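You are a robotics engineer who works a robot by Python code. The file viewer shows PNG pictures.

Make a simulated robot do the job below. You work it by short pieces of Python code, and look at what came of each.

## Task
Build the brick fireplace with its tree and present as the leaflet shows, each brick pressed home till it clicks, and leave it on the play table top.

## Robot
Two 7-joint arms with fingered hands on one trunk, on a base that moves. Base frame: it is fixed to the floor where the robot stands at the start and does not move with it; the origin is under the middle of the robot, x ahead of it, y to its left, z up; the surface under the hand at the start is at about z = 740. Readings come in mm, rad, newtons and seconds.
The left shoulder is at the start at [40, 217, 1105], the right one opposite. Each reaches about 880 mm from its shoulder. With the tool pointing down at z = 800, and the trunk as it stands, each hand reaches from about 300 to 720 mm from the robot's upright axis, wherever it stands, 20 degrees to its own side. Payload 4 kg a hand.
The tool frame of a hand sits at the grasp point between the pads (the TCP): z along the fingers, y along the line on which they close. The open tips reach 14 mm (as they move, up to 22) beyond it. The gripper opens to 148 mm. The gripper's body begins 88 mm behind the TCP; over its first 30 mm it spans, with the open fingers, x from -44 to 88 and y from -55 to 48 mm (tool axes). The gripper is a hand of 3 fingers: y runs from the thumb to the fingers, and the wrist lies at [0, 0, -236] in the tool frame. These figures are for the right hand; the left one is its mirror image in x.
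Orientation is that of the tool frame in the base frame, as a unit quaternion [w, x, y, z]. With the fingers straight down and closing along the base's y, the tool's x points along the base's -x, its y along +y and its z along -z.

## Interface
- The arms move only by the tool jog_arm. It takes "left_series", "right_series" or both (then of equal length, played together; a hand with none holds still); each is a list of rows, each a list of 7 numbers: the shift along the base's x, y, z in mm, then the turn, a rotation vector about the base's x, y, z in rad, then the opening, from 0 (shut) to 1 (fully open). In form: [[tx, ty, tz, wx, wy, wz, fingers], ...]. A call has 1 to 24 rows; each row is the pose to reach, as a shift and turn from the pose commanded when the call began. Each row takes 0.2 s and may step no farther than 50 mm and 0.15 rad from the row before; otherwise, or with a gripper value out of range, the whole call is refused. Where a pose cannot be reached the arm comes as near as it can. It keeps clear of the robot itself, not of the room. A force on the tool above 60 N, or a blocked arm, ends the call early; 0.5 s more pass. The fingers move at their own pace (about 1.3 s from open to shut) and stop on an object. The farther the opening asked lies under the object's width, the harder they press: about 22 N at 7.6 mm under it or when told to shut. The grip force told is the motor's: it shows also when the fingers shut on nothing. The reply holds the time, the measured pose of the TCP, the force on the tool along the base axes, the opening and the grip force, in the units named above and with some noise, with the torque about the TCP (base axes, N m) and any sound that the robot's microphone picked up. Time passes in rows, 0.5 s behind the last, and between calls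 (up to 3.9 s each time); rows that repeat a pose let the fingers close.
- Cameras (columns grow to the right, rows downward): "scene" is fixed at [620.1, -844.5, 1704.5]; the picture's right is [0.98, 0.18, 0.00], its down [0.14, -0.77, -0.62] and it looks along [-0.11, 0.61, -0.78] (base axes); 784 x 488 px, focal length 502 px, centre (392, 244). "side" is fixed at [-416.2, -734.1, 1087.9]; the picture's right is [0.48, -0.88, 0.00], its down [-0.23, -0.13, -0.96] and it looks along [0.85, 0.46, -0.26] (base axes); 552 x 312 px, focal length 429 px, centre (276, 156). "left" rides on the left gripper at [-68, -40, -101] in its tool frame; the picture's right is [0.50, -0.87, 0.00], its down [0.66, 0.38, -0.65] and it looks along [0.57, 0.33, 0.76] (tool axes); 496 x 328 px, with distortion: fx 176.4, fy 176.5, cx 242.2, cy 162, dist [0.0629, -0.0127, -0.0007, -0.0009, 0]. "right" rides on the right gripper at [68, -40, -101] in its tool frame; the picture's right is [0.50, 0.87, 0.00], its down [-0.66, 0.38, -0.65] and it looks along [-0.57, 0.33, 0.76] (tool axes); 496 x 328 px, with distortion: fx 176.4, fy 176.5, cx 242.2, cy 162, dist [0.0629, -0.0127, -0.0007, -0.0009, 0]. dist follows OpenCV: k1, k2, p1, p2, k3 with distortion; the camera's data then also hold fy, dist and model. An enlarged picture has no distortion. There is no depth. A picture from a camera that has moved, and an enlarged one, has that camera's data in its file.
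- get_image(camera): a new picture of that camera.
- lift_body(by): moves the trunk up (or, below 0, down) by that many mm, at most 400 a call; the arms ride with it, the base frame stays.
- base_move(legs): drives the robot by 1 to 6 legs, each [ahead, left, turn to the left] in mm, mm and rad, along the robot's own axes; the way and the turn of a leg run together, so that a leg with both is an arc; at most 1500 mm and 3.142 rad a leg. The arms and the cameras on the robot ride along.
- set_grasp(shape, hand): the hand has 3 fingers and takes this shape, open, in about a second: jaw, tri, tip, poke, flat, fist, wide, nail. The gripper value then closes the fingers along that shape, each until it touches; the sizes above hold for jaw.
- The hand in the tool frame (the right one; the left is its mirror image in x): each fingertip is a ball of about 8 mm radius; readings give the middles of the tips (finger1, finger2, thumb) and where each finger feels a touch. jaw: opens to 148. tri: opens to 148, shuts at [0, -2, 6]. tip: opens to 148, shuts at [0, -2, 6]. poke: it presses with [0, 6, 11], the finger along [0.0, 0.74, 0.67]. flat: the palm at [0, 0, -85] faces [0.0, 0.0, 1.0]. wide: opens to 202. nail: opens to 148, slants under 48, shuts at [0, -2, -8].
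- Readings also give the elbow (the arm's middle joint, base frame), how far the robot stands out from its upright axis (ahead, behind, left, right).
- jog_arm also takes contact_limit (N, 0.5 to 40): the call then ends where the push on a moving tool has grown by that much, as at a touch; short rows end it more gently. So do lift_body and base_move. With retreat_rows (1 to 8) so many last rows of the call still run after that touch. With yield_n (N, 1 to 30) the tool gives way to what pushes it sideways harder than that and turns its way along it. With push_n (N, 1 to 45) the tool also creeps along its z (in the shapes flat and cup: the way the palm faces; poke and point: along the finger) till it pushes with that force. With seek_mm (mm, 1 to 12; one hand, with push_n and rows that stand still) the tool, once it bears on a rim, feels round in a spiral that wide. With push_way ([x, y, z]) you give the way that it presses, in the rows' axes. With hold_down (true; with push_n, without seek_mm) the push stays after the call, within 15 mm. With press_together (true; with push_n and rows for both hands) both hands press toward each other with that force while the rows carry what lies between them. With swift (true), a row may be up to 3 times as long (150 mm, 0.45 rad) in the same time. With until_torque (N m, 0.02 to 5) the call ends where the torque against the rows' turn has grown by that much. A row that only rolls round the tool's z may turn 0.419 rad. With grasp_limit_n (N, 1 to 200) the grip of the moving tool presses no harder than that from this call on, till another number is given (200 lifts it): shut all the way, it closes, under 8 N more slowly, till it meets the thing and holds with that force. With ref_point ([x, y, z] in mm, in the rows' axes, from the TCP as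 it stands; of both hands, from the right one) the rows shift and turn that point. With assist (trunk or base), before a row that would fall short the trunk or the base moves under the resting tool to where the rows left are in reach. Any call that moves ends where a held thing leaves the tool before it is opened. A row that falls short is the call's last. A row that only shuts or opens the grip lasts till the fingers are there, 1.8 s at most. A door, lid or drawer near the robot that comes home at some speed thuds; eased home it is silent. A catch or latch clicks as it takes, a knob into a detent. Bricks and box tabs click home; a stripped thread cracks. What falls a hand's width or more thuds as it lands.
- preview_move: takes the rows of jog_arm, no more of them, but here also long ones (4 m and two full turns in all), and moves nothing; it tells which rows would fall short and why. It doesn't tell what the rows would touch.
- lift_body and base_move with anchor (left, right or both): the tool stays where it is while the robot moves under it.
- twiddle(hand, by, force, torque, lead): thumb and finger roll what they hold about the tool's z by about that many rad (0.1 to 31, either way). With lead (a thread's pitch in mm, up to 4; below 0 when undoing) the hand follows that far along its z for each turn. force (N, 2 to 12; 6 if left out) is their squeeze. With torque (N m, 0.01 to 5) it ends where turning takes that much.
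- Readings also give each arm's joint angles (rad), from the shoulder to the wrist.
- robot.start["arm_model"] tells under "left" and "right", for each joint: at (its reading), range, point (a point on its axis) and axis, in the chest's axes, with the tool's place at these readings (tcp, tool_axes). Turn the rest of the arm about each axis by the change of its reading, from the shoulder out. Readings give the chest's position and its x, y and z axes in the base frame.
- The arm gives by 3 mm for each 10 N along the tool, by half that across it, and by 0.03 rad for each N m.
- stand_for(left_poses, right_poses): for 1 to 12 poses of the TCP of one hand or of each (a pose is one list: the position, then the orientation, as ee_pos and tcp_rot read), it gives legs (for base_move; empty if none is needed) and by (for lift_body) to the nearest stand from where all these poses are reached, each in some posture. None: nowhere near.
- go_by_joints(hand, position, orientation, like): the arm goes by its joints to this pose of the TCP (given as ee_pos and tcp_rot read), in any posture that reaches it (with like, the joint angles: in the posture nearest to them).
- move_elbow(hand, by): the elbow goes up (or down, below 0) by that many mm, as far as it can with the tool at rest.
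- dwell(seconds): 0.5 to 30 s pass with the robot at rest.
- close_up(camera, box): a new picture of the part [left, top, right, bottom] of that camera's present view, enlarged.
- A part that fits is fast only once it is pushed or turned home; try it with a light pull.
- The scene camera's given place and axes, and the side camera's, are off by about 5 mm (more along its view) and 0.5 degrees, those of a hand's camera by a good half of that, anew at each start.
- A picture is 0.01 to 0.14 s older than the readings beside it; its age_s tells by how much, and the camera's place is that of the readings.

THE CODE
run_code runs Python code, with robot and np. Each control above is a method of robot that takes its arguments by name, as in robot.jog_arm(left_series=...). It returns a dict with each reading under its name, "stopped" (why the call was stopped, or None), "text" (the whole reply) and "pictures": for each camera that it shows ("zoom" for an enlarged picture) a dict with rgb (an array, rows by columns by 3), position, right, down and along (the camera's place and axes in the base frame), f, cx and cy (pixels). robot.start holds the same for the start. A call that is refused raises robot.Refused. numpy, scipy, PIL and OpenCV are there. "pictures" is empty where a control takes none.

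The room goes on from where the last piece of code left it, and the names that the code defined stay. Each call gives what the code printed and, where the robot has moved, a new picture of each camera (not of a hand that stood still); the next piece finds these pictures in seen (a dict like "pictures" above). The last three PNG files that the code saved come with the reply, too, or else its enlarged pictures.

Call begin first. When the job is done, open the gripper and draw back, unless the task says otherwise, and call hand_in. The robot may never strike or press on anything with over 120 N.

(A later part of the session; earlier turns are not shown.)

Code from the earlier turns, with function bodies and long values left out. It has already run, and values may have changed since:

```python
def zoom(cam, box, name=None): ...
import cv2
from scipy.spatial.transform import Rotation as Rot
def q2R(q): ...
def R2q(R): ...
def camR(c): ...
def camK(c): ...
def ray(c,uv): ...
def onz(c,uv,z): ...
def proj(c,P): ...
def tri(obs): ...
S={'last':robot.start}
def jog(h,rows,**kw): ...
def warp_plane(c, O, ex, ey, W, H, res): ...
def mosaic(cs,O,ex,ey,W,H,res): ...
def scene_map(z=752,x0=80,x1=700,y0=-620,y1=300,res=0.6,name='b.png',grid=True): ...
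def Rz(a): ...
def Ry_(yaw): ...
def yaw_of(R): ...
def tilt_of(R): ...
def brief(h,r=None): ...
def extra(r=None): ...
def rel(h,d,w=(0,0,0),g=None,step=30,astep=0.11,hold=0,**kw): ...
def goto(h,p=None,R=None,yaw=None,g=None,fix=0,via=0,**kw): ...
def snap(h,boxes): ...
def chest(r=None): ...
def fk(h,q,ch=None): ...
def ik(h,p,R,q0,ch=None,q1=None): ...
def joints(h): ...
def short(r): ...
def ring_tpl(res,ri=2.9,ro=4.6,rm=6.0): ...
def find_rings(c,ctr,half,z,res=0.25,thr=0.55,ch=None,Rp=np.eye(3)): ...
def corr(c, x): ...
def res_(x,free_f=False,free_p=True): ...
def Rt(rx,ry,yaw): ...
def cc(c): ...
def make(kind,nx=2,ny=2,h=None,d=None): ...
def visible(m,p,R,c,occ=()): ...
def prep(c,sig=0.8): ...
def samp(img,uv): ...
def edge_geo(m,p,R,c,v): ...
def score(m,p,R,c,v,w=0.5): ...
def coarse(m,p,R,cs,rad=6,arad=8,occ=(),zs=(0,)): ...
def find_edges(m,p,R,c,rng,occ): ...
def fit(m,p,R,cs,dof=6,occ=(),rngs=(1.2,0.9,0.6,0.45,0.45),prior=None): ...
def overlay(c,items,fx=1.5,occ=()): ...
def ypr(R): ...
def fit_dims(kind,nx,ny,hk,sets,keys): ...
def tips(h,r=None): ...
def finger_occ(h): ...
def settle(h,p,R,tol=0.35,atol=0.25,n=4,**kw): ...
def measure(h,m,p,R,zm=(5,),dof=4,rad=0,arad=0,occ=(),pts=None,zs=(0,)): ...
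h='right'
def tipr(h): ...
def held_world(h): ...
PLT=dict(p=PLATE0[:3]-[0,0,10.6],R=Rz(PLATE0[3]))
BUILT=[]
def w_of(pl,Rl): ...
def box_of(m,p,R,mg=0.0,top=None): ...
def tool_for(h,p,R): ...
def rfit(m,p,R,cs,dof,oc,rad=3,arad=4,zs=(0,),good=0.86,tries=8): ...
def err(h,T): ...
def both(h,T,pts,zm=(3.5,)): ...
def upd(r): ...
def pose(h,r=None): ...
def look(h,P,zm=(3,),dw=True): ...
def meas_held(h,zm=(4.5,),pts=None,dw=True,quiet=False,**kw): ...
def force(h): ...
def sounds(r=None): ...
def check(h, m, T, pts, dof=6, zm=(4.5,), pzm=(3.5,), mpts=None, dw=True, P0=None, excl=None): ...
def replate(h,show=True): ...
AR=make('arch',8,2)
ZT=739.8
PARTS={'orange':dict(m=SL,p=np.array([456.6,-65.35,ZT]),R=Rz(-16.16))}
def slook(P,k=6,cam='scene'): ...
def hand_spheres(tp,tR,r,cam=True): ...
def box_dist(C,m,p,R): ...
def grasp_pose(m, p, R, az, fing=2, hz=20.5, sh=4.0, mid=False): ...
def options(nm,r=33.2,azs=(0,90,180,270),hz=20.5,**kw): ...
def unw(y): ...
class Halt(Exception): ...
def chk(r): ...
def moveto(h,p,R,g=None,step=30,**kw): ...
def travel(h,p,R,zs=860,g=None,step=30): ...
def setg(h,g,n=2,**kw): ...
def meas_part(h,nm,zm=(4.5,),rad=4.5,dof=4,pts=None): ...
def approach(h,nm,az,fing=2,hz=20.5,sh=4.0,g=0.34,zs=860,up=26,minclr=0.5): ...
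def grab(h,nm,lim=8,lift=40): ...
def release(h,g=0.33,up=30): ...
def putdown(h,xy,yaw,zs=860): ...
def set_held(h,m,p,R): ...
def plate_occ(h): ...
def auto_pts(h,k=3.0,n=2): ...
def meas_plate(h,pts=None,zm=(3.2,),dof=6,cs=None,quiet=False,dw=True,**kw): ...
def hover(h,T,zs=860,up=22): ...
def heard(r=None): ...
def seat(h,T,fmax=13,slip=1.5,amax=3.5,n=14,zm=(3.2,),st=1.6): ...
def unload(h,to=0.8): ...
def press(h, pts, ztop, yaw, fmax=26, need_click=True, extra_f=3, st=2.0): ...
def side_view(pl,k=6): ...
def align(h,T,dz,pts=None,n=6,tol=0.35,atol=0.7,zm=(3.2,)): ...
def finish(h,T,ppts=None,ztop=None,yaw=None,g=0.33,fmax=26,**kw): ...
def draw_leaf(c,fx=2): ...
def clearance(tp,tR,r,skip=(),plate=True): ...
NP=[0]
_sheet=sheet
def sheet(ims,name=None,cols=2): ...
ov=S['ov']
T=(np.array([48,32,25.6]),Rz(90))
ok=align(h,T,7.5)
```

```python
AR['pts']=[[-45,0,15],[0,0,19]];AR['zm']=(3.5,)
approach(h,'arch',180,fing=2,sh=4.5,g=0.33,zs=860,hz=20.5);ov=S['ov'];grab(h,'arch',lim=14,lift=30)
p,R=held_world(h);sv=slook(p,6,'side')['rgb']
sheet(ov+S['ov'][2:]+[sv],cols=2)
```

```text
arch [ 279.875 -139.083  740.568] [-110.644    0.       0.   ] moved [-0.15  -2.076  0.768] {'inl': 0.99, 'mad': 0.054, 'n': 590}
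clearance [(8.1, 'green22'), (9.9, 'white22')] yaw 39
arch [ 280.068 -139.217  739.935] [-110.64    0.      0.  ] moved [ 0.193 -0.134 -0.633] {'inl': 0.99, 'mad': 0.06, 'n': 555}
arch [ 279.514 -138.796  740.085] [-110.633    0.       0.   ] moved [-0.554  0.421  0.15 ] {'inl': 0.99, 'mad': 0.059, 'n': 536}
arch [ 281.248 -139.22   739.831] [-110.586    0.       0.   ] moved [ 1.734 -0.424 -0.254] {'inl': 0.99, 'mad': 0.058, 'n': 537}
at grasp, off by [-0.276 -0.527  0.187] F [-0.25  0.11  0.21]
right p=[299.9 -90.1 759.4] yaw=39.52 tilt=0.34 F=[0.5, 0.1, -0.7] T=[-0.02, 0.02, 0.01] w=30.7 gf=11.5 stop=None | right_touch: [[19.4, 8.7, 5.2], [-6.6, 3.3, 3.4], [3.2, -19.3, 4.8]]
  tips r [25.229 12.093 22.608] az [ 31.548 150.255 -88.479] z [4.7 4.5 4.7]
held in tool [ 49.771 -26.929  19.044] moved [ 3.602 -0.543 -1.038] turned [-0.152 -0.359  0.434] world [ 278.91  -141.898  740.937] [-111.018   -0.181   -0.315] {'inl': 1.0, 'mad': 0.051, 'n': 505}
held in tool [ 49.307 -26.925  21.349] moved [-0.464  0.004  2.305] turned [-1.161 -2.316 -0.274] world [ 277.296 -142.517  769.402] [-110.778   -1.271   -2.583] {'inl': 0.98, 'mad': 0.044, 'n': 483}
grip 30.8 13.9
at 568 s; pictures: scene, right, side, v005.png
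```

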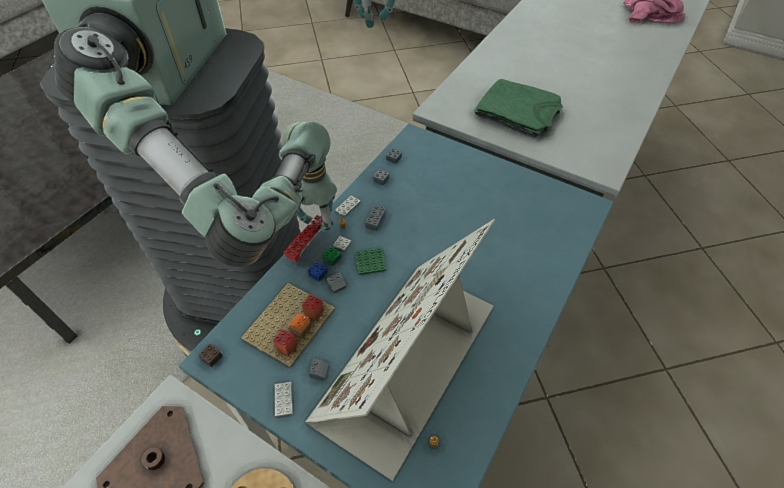

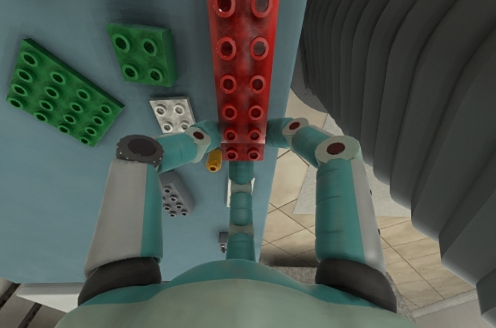

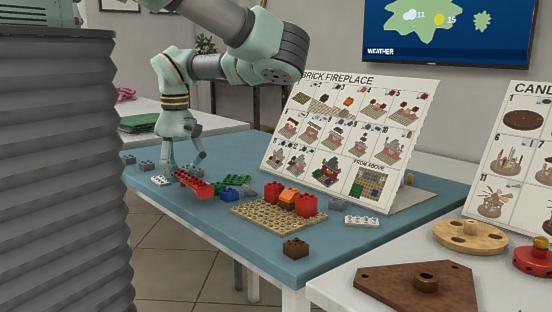

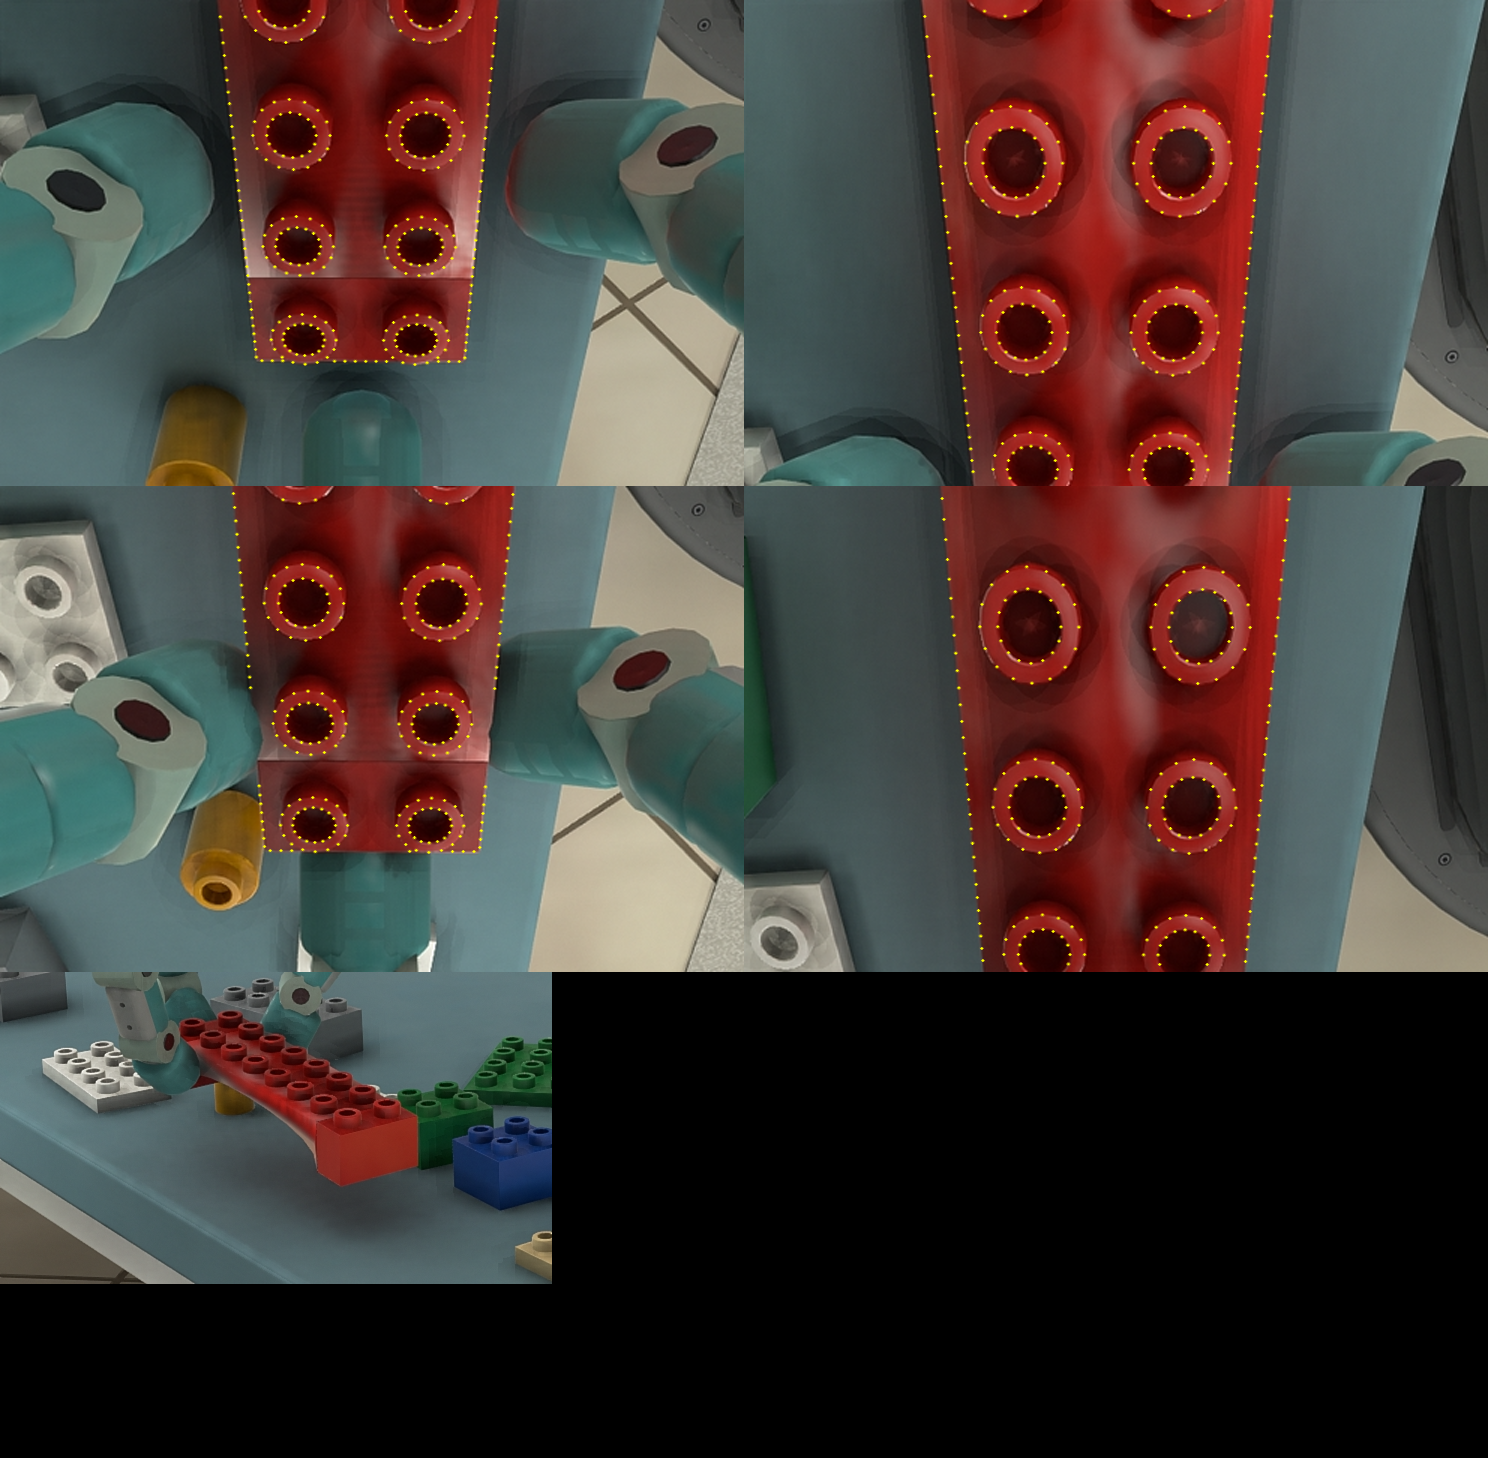

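```python
T=(np.array([0,32,44.8]),Rz(0))
hover(h,T,zs=860,up=26);ok=align(h,T,9,atol=0.5,tol=0.5,n=3);ok=align(h,T,6.8,atol=0.3,tol=0.3,n=8);print(ok)
sheet(S['ov']+[side_view([30,32,45])],cols=3)
```

```text
tool yaw 41 tilt 2.8 clearance [(6.5, 'red1'), (21.8, 'red4')]
  q [1.185, 1.047, -1.597, 1.995, -2.421, 1.637, 1.365] elbow [161.9, -500.5, 1148.3] chest [-48.1, 14.6, 1227.7]
err [ 0.525  1.228 28.186] ang [-0.173 -1.596  0.473] inl 1.0 1.0 | plate [ 296.245 -350.407  740.038] -109.45 | in tool [ 49.477 -27.32   20.346]
err [0.153 0.998 8.505] ang [-0.059  0.048  0.055] inl 1.0 0.99 | plate [ 295.886 -350.269  739.478] -109.45 | in tool [ 49.475 -27.509  20.263]
err [-0.107  0.273  8.183] ang [0.03  0.103 0.058] inl 0.98 0.99 | plate [ 296.633 -350.431  739.236] -109.61 | in tool [ 49.455 -27.512  20.278]
err [-0.205  0.324  8.118] ang [0.01  0.054 0.068] inl 0.99 0.99 | plate [ 296.688 -350.36   739.293] -109.62 | in tool [ 49.456 -27.514  20.276]
err [-0.217  0.356  8.107] ang [-0.03   0.036  0.074] inl 0.99 0.99 | plate [ 296.68  -350.45   739.294] -109.62 | in tool [ 49.461 -27.507  20.273]
err [-0.074 -0.488  7.436] ang [0.032 0.073 0.044] inl 1.0 0.99 | plate [ 296.054 -349.081  739.013] -109.46 | in tool [ 49.468 -27.521  20.256]
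err [-0.14  -0.301  7.648] ang [-0.341 -0.019  0.058] inl 1.0 0.99 | plate [ 296.037 -349.121  738.937] -109.47 | in tool [ 49.467 -27.616  20.122]
err [-0.541 -0.313  5.467] ang [-0.576 -0.032  0.049] inl 1.0 0.98 | plate [ 294.999 -349.983  739.128] -109.38 | in tool [ 49.49  -27.593  20.114]
err [ 0.173 -0.005  6.893] ang [0.622 0.066 0.033] inl 1.0 0.98 | plate [ 295.587 -350.345  739.78 ] -109.43 | in tool [ 49.489 -27.6    20.128]
err [0.354 0.461 7.335] ang [ 0.634 -0.471  0.037] inl 1.0 0.99 | plate [ 295.748 -350.007  740.452] -109.46 | in tool [ 49.544 -27.674  19.631]
err [-0.187 -0.554  6.233] ang [-0.231 -0.239  0.023] inl 1.0 0.98 | plate [ 294.913 -349.534  739.093] -109.49 | in tool [ 49.562 -27.698  19.575]
err [ 0.064 -0.62   6.537] ang [0.031 0.445 0.042] inl 1.0 0.99 | plate [ 295.224 -349.657  738.497] -109.44 | in tool [ 49.569 -27.693  19.57 ]
True
at 585 s; pictures: scene, right, side, v006.png
```

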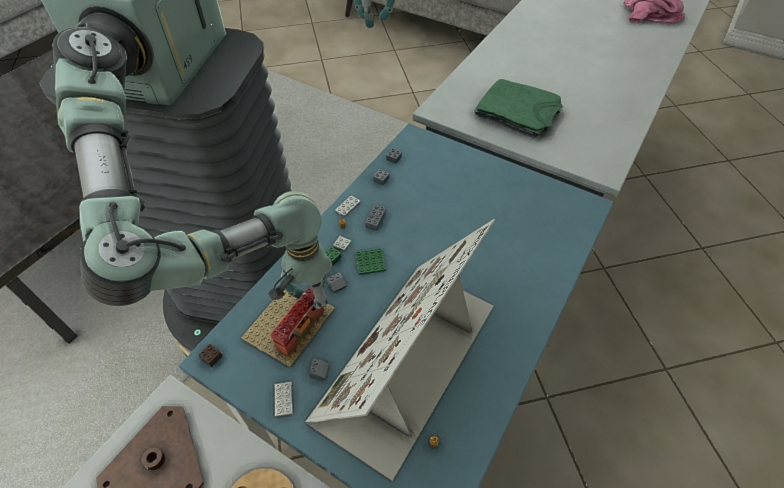

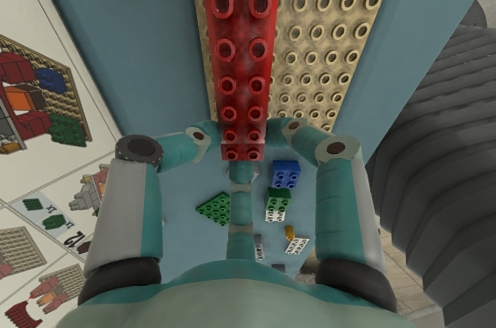

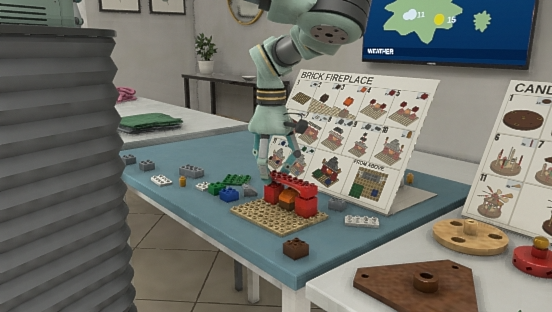

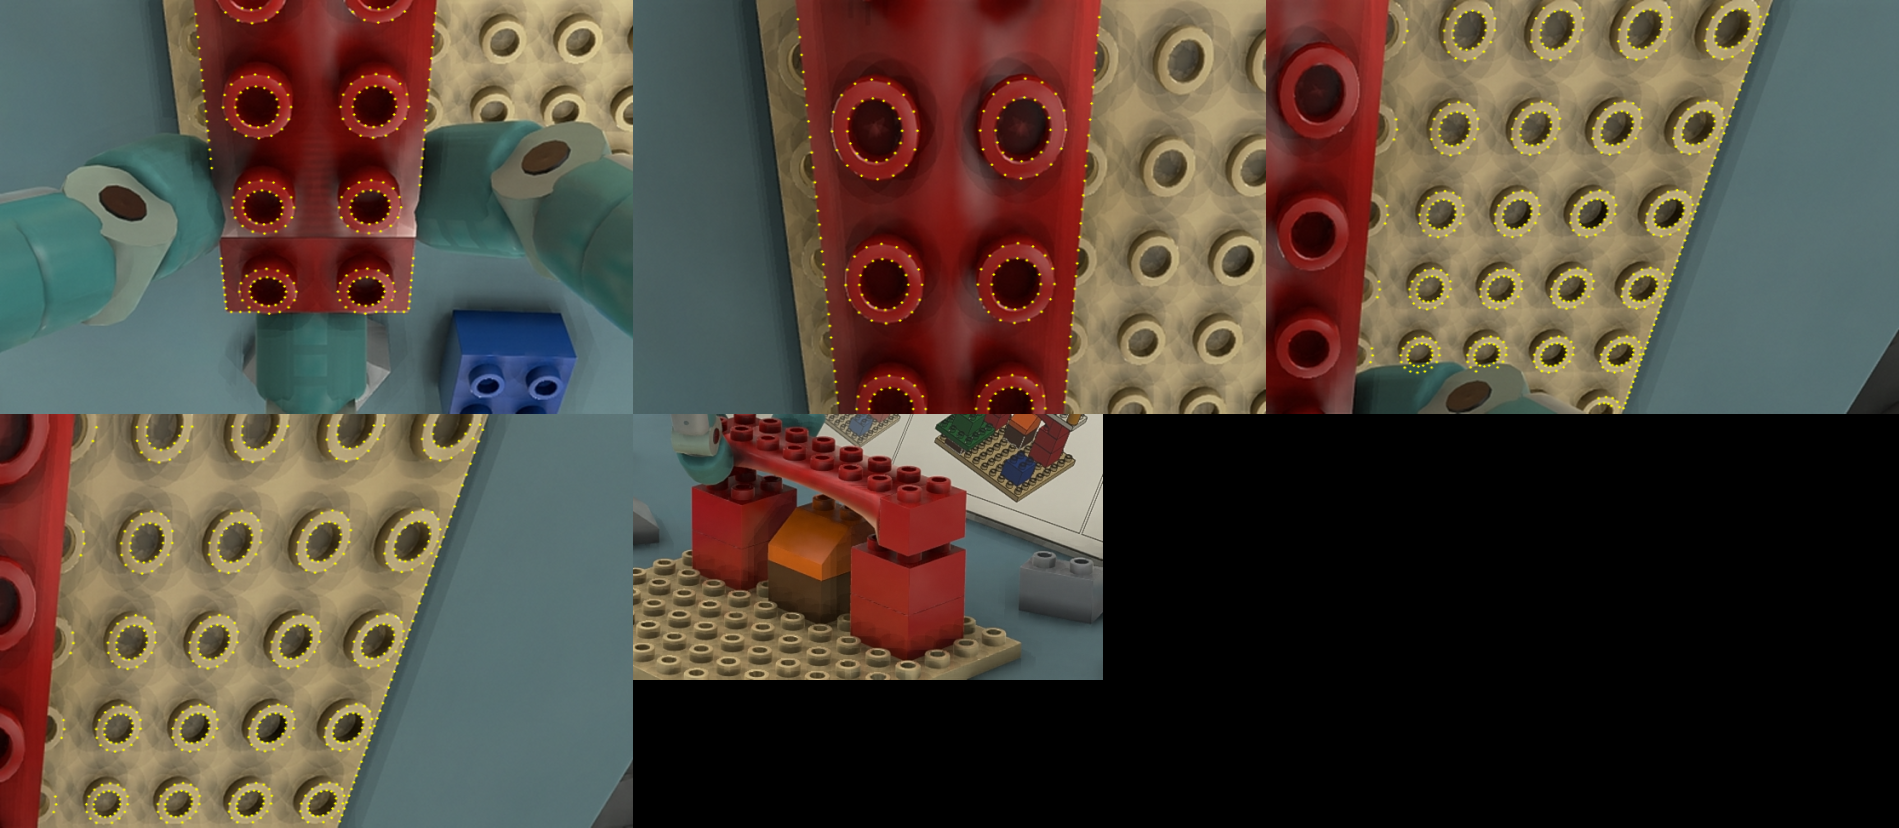

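```python
cl,e,a=seat(h,T,fmax=3.5,amax=2,st=1.3)
if e[2]<3.75 and np.hypot(e[0],e[1])<0.8:
    unload(h);release(h,0.33,32);check(h,AR,T,None)
sheet(S['ov'][:2]+[side_view([0,32,45])],cols=3)
```

```text
e [-0.59  0.29  5.09] a [ 0.1 -0.2  0. ] F [-0.2 -0.2 -0.2] slip [ 0.1 -0.1 -0.5] 0.99 0.98  
 e [ 0.28 -0.    4.46] a [ 0.1 -0.2  0. ] F [ 0.4  0.6 -0.3] slip [ 0.1 -0.1 -0.6] 1.0 0.98  
 e [0.28 0.03 4.26] a [-0.1 -0.5  0. ] F [-0.5  0.2  1.7] slip [ 0.3  0.  -1. ] 0.99 0.99  
 e [0.29 0.03 4.23] a [ 0.  -0.6  0. ] F [-0.4  0.6  3.4] slip [ 0.2  0.  -1.2] 0.99 0.99  
 e [0.23 0.05 3.89] a [-0.2 -0.7  0.1] F [-0.3  0.5  4.8] slip [ 0.3  0.  -1.5] 0.99 0.99
at 590 s; pictures: scene, right, side, v007.png
```

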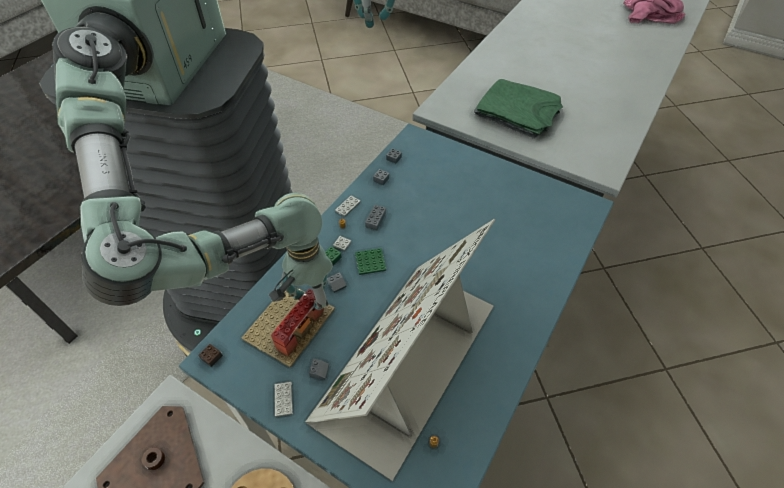

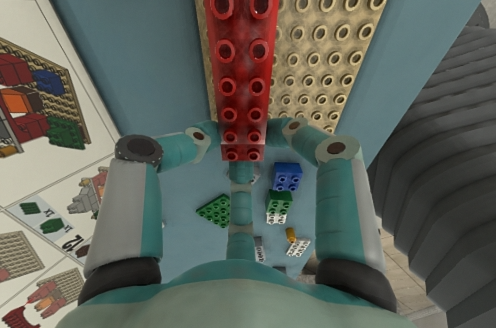

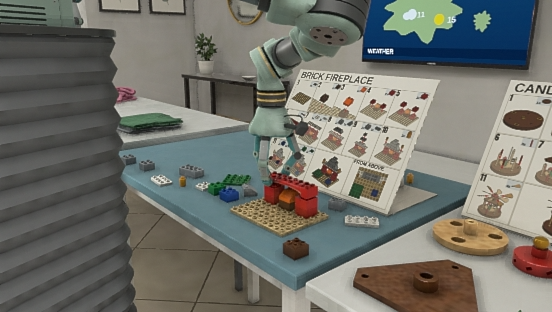

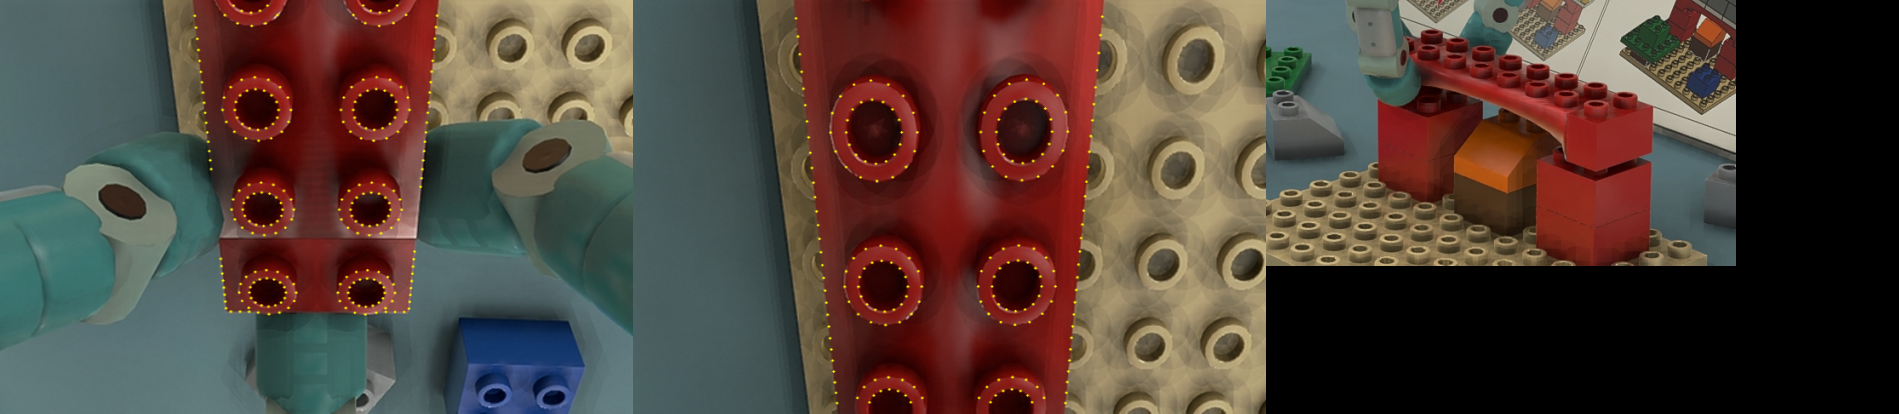

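```python
for i in range(3):
    piv=w_of([-56,32,48],np.eye(3))[0];p0,R0=pose(h);w=PLT['R'][:,1]*np.radians(1.2)
    d=Rot.from_rotvec(w).apply(p0-piv)+piv-p0
    rel(h,d,w,hold=1);e,a=both(h,T,None,(3.2,));F=force(h);print('legs',e[2]+56*np.radians(a[1]),e[2]-56*np.radians(a[1]),F)
    if e[2]-56*np.radians(a[1])<3.7: break
if e[2]<3.75 and np.hypot(e[0],e[1])<0.8:
    unload(h);release(h,0.33,32);check(h,AR,T,None)
sheet(S['ov'][:2]+[side_view([0,32,45])],cols=3)
```

```text
err [0.262 0.011 3.496] ang [-0.537 -0.651  0.053] inl 0.99 0.98 | plate [ 295.121 -349.99   740.213] -109.57 | in tool [ 50.016 -27.504  16.968]
legs 2.8596305994263966 4.132383133869239 [-0.77  1.62  5.28]
err [ 0.296 -0.001  3.802] ang [-0.359 -0.686  0.056] inl 0.99 0.99 | plate [ 296.439 -349.715  738.776] -109.65 | in tool [ 50.231 -27.751  15.963]
legs 3.1310876460304646 4.472651833161536 [-0.2  -0.15  5.71]
err [ 0.338 -0.007  3.743] ang [-0.26  -0.577  0.035] inl 0.98 0.99 | plate [ 296.589 -351.302  739.256] -109.48 | in tool [ 50.356 -27.67   14.847]
legs 3.179719077447757 4.306979757902724 [-0.81  0.59  5.75]
unloaded [0.75 0.82 1.12]
released 48.8 [ 0.38 -0.02  0.66] None
placed err [0.24  0.148 3.119] ang [-0.248 -0.567  0.031] inl 0.98 0.98 | plate [ 296.881 -350.657  738.941] -109.69
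at 598 s; pictures: scene, right, side, v008.png
```

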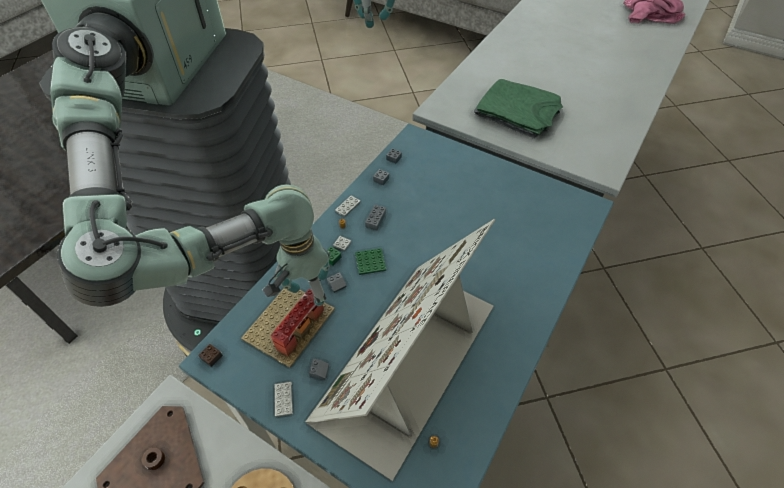

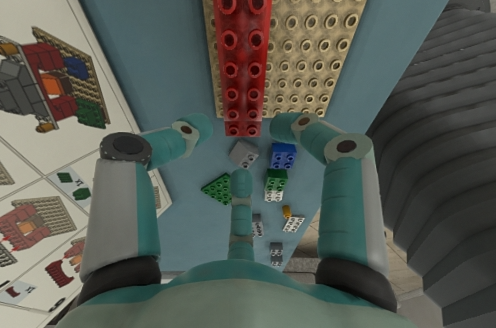

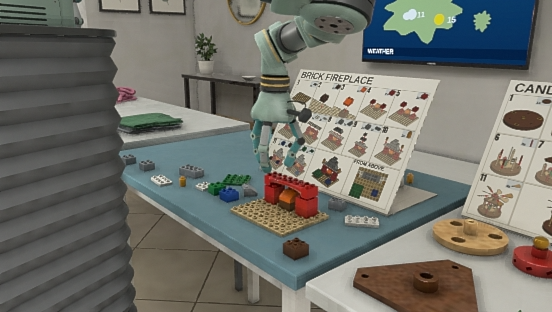

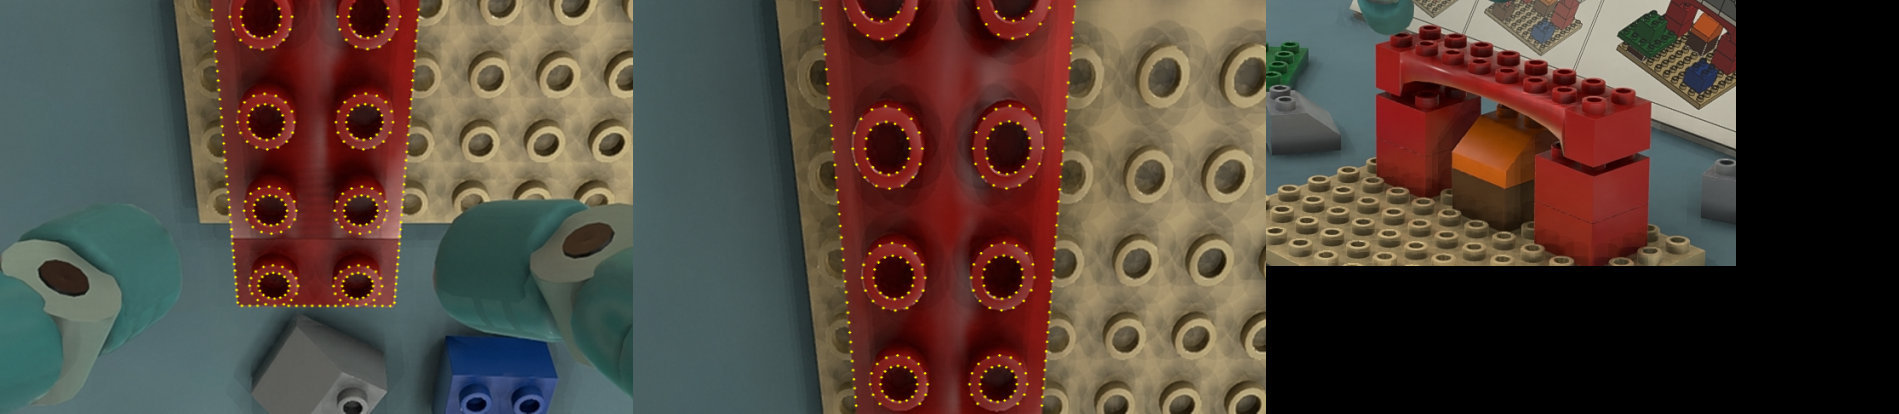

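```python
n=press(h,[(0,32)],44.8+23.4,41,fmax=30)
AR['pts']=[[-35,0,15],[35,0,19]]
check(h,AR,T,None)
sheet(S['ov'][:2]+[side_view([0,32,45])],cols=3)
```

```text
press (0, 32) [np.float64(4.7), np.float64(8.3), np.float64(9.2), np.float64(11.1), np.float64(14.1), np.float64(16.4), 'click', np.float64(21.1)] lat [-1.2 -1.3] z 0.0 w 0.0
placed err [-0.035  0.107 -0.205] ang [0.087 0.05  0.023] inl 0.96 0.97 | plate [ 295.179 -350.512  740.112] -109.62
at 615 s; pictures: scene, right, side, v009.png
```

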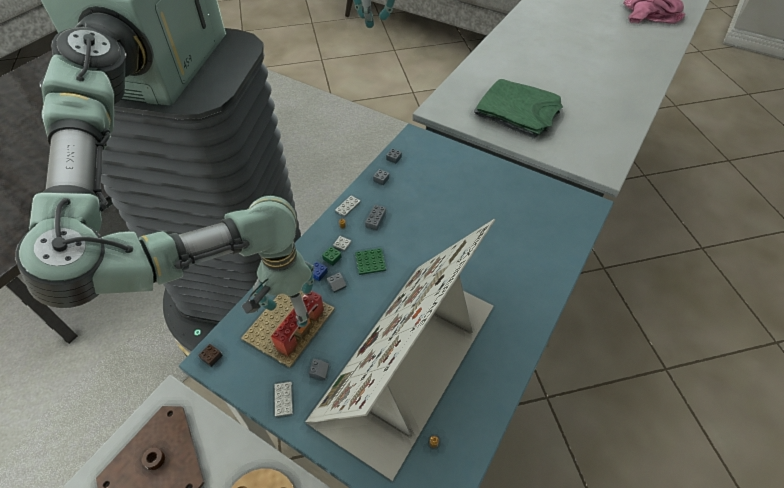

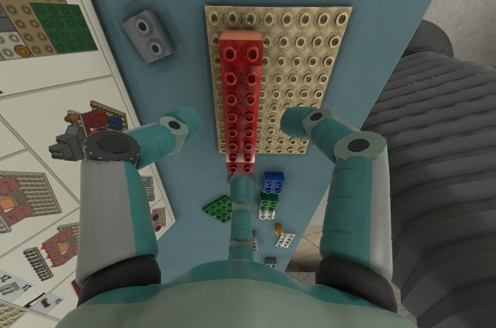

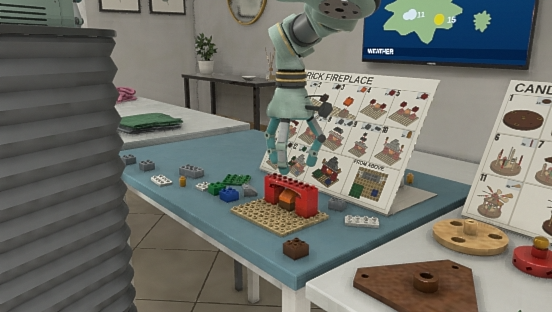

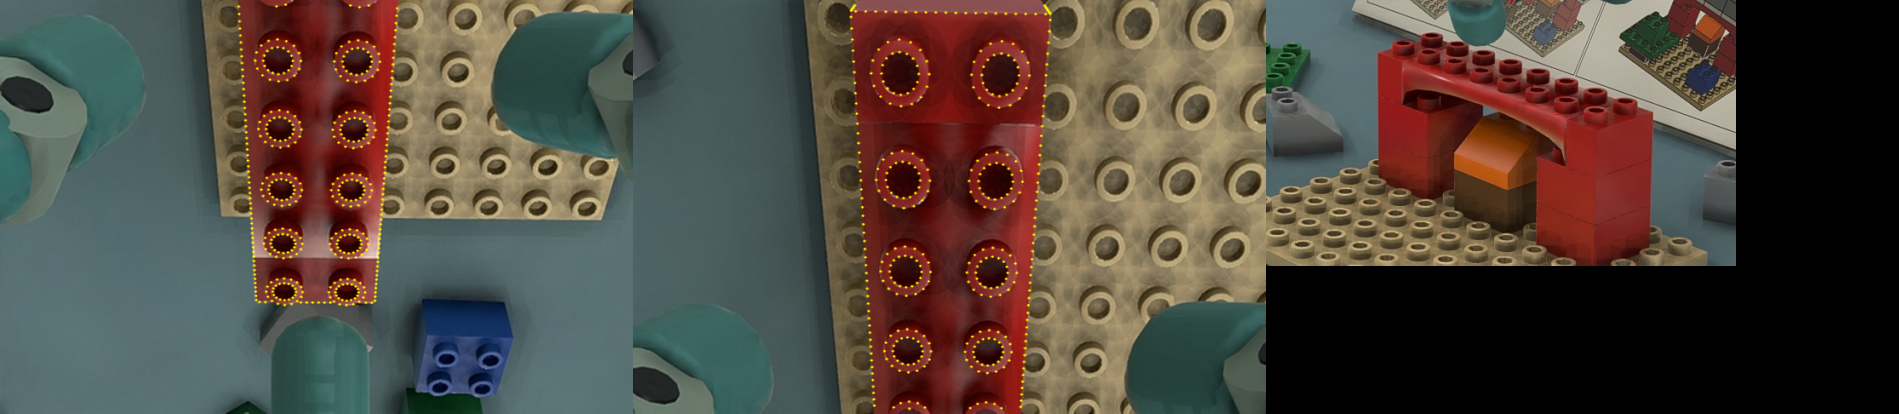

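```python
n=press(h,[(48,32),(-48,32)],44.8+23.4,41,fmax=16)
BUILT.append((AR,T[0],T[1],'arch'))
travel(h,[365,-105,850],Ry_(43),860,g=0.7)
for n in ['white22','green22','candle_a','green44','blue']:
    try: meas_part(h,n,zm=(6,) if n!='green44' else (4,))
    except Halt as e: print(e)
options('white22',hz=14.3,sh=4.5,r=32.4)
```

```text
press (48, 32) [np.float64(0.3), np.float64(1.0), np.float64(5.1), np.float64(8.7), np.float64(11.9), np.float64(14.9), np.float64(18.6)] lat [-2.3 -1.2] z -1.5 w 0.0
press (-48, 32) [np.float64(0.1), np.float64(2.5), np.float64(6.5), np.float64(9.7), np.float64(14.6), np.float64(18.0)] lat [-4.3 -1.5] z -0.8 w 0.0
white22 [ 353.879 -117.994  740.752] [-106.788    0.       0.   ] moved [-0.403 -2.878  0.952] {'inl': 0.99, 'mad': 0.042, 'n': 236}
green22 [ 341.373 -164.337  741.782] [-116.562    0.       0.   ] moved [-0.292 -2.923  1.982] {'inl': 0.99, 'mad': 0.046, 'n': 196}
candle_a [341.067 -60.714 738.299] [-2.6  0.   0. ] moved [-0.319 -1.848 -1.501] {'inl': 0.94, 'mad': 0.057, 'n': 82}
green44 [ 432.347 -157.778  740.96 ] [-68.558   0.      0.   ] moved [-1.008 -2.7    1.16 ] {'inl': 0.99, 'mad': 0.047, 'n': 618}
Traceback (most recent call last):
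  File "code39", line 32, in meas_part
    p,R,info=rfit(m,q['p'],q['R'],cs,dof,oc,rad=rad,arad=4 if m['kind']!='round' else 0)
             ~~~~^^^^^^^^^^^^^^^^^^^^^^^^^^^^^^^^^^^^^^^^^^^^^^^^^^^^^^^^^^^^^^^^^^^^^^^
  File "code28", line 5, in rfit
    best=fit(m,p,R,cs,dof,oc,rn)
  File "code22", line 104, in fit
    s=least_squares(f,np.zeros(len(idx)),loss='cauchy',f_scale=max(0.1,rng/5));e=f(s.x,True);p,R=ap(s.x)
  File "code22", line 103, in f
    return np.concatenate([((proj(c,m['P'][e[0]]@RR.T+pp)-e[1])*e[2]).sum(1)/e[3]*(1 if raw else e[4]) for c,e in Ed])
           ~~~~~~~~~~~~~~^^^^^^^^^^^^^^^^^^^^^^^^^^^^^^^^^^^^^^^^^^^^^^^^^^^^^^^^^^^^^^^^^^^^^^^^^^^^^^^^^^^^^^^^^^^^^
ValueError: need at least one array to concatenate
at 648 s; pictures: scene, right, side, 1615_zoom.png, 1618_zoom.png, 1621_zoom.png
```

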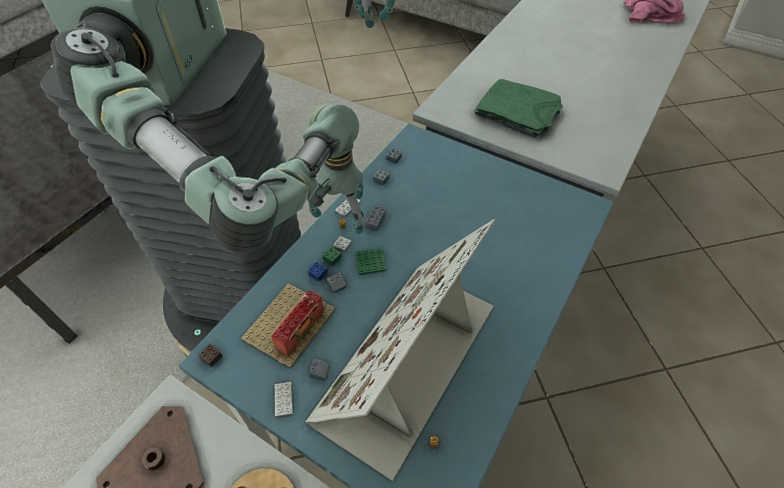

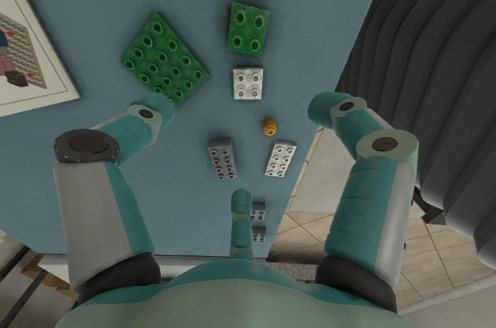

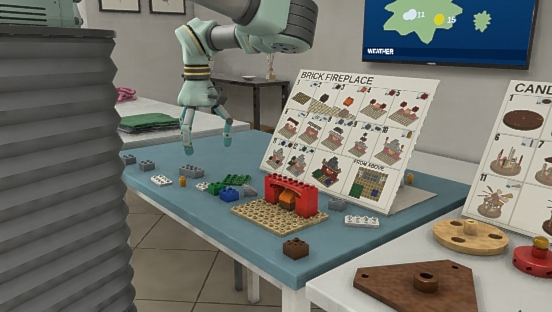

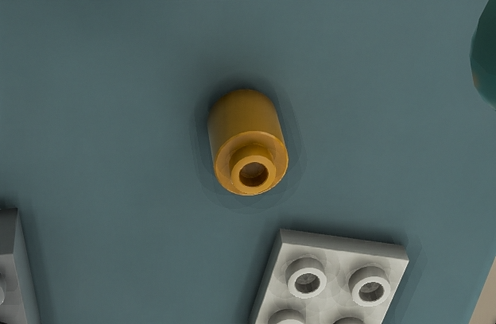

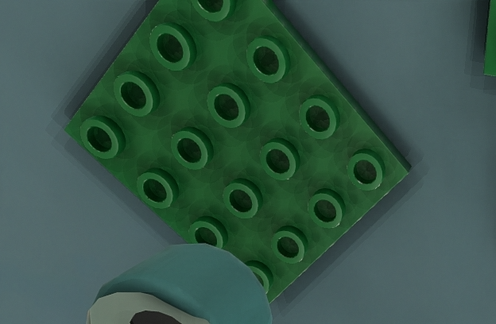

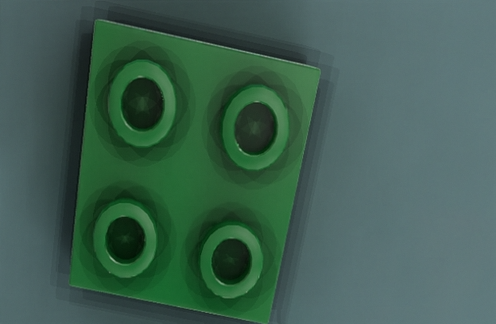

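```python
for n in PARTS: PARTS[n]['p'][2]=ZT
options('white22',hz=14.3,sh=4.5,r=32.4)
approach(h,'white22',180,fing=2,sh=4.5,g=0.33,zs=840,hz=16.5)
def feel_down(h,n=8,st=0.7,f=1.0):
    for i in range(n):
        r=rel(h,[0,0,-st],hold=2);upd(robot.dwell(seconds=0.5));F=force(h)
        print('  F',F,S['last'].get(h+'_touch'))
        if F[2]>f: break
feel_down(h);meas_part(h,'white22');p,R=pose(h);print('part in tool',(PARTS['white22']['p']-p)@R);sheet(S['ov'])
```

```text
white22 az 0 yaw -137 [(-9.5, 'green22'), (16.4, 'green44')]
white22 az 90 yaw -47 [(-7.7, 'green22'), (-3.4, 'candle_a')]
white22 az 180 yaw 43 [(3.0, 'green44'), (11.5, 'candle_a')]
white22 az 270 yaw 133 [(-9.5, 'green22'), (23.7, 'grey24')]
white22 [ 354.979 -117.466  741.171] [-106.784    0.       0.   ] moved [1.1   0.528 1.371] {'inl': 0.97, 'mad': 0.04, 'n': 231}
clearance [(4.7, 'green44'), (12.5, 'candle_a')] yaw 43
white22 [ 353.699 -116.687  739.727] [-106.764    0.       0.   ] moved [-1.28   0.779 -1.444] {'inl': 1.0, 'mad': 0.05, 'n': 229}
white22 [ 354.655 -117.309  739.666] [-106.874    0.       0.   ] moved [ 0.956 -0.622 -0.061] {'inl': 0.99, 'mad': 0.055, 'n': 229}
white22 [ 354.137 -117.25   740.314] [-106.866    0.       0.   ] moved [-0.518  0.059  0.648] {'inl': 1.0, 'mad': 0.038, 'n': 228}
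at grasp, off by [-0.365  0.199  0.389] F [-0.13 -0.36  1.23]
  F [ 0.46 -0.12  0.33] [[27.4, 16.0, 16.2], [-27.1, 17.5, 15.7], None]
  F [-0.27 -0.5   3.85] [[27.8, 15.6, 14.4], [-27.4, 16.3, 14.5], None]
white22 [ 354.137 -117.225  740.345] [-106.922    0.       0.   ] moved [0.    0.025 0.031] {'inl': 1.0, 'mad': 0.054, 'n': 228}
part in tool [ 4.032 -2.511 16.169]
at 660 s; pictures: scene, right, side, v010.png
```

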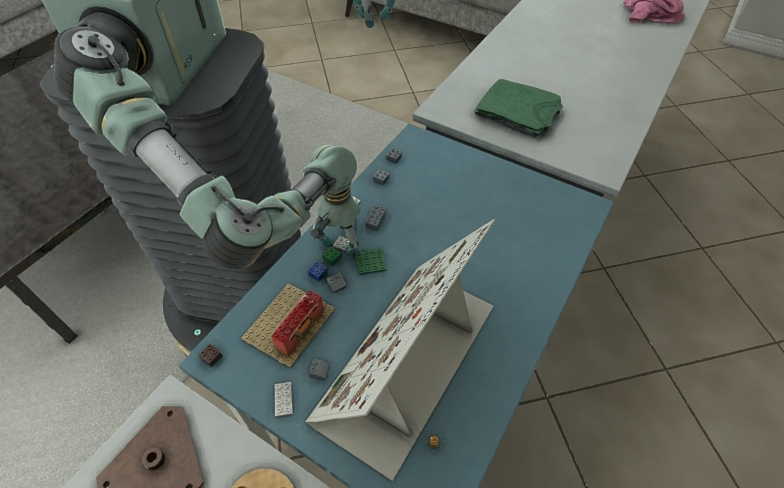

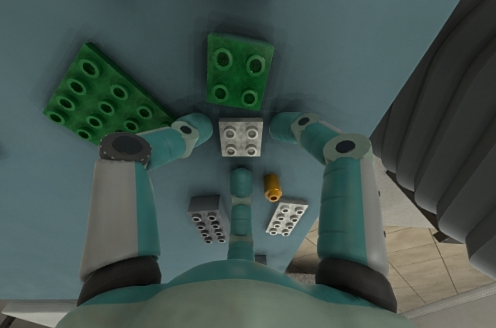

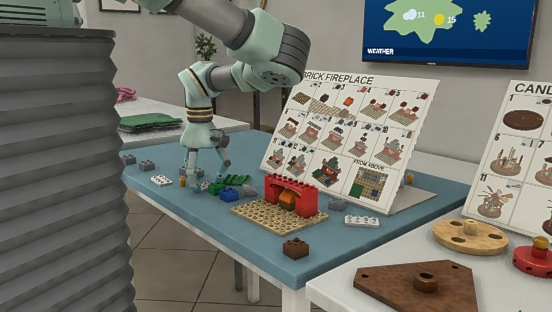

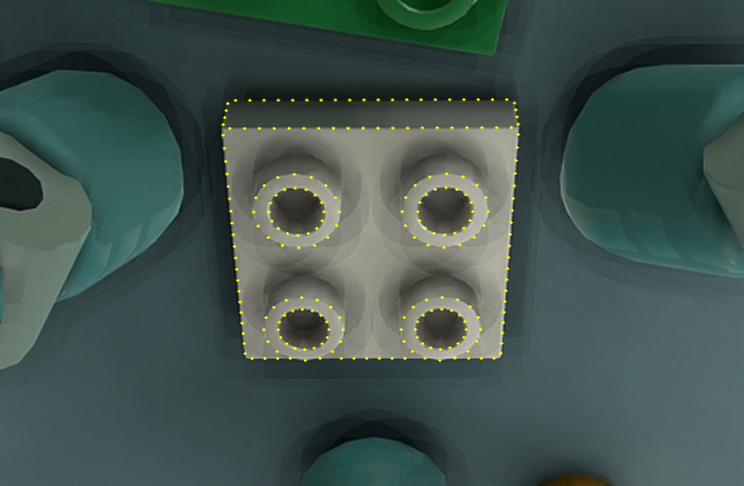

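```python
rel(h,[0,0,0.6],hold=1)
grab(h,'white22',lim=8,lift=0);ov=S['ov']
r=rel(h,[0,0,10],step=2);brief(h);meas_held(h,rad=5,zs=(0,-4,-9));ov+=S['ov'];tipr(h)
sheet(ov+[slook(pose(h)[0],6,'side')['rgb']],cols=3)
```

```text
right p=[ 355.8 -111.9  754.9] yaw=43.54 tilt=0.11 F=[0.9, 1.4, 3.2] T=[0.0, -0.02, -0.02] w=29.9 gf=5.1 stop=None | right_touch: [[17.7, 8.2, 8.6], [-8.0, 5.4, 9.7], [1.6, -19.5, 9.5]]
  tips r [23.5   14.066 22.7  ] az [ 32.135 147.779 -90.252] z [5.7 3.9 4.6]
held in tool [ 5.36  -2.262 16.528] moved [0.654 0.46  2.266] turned [-0.291 -0.247  0.726] world [ 352.567 -116.541  740.122] [-107.715   -0.009   -0.404] {'inl': 0.99, 'mad': 0.045, 'n': 188}
right p=[ 355.9 -112.5  762.9] yaw=43.54 tilt=0.11 F=[-0.8, 0.3, -0.3] T=[0.01, -0.01, 0.0] w=27.5 gf=5.4 stop=None | right_touch: [[18.8, 6.4, 13.2], [-4.1, 5.9, 9.7], [5.3, -19.9, 10.8]]
held in tool [ 5.069 -3.583 19.626] moved [-0.291 -1.321  3.098] turned [-0.498  1.176  1.199] world [ 354.159 -117.792  744.692] [-108.857    1.204    0.137] {'inl': 0.93, 'mad': 0.059, 'n': 159}
  tips r [22.135  8.301 19.9  ] az [ 32.829 148.799 -90.   ] z [3.4 2.1 3.7]
at 666 s; pictures: scene, right, side, v011.png
```

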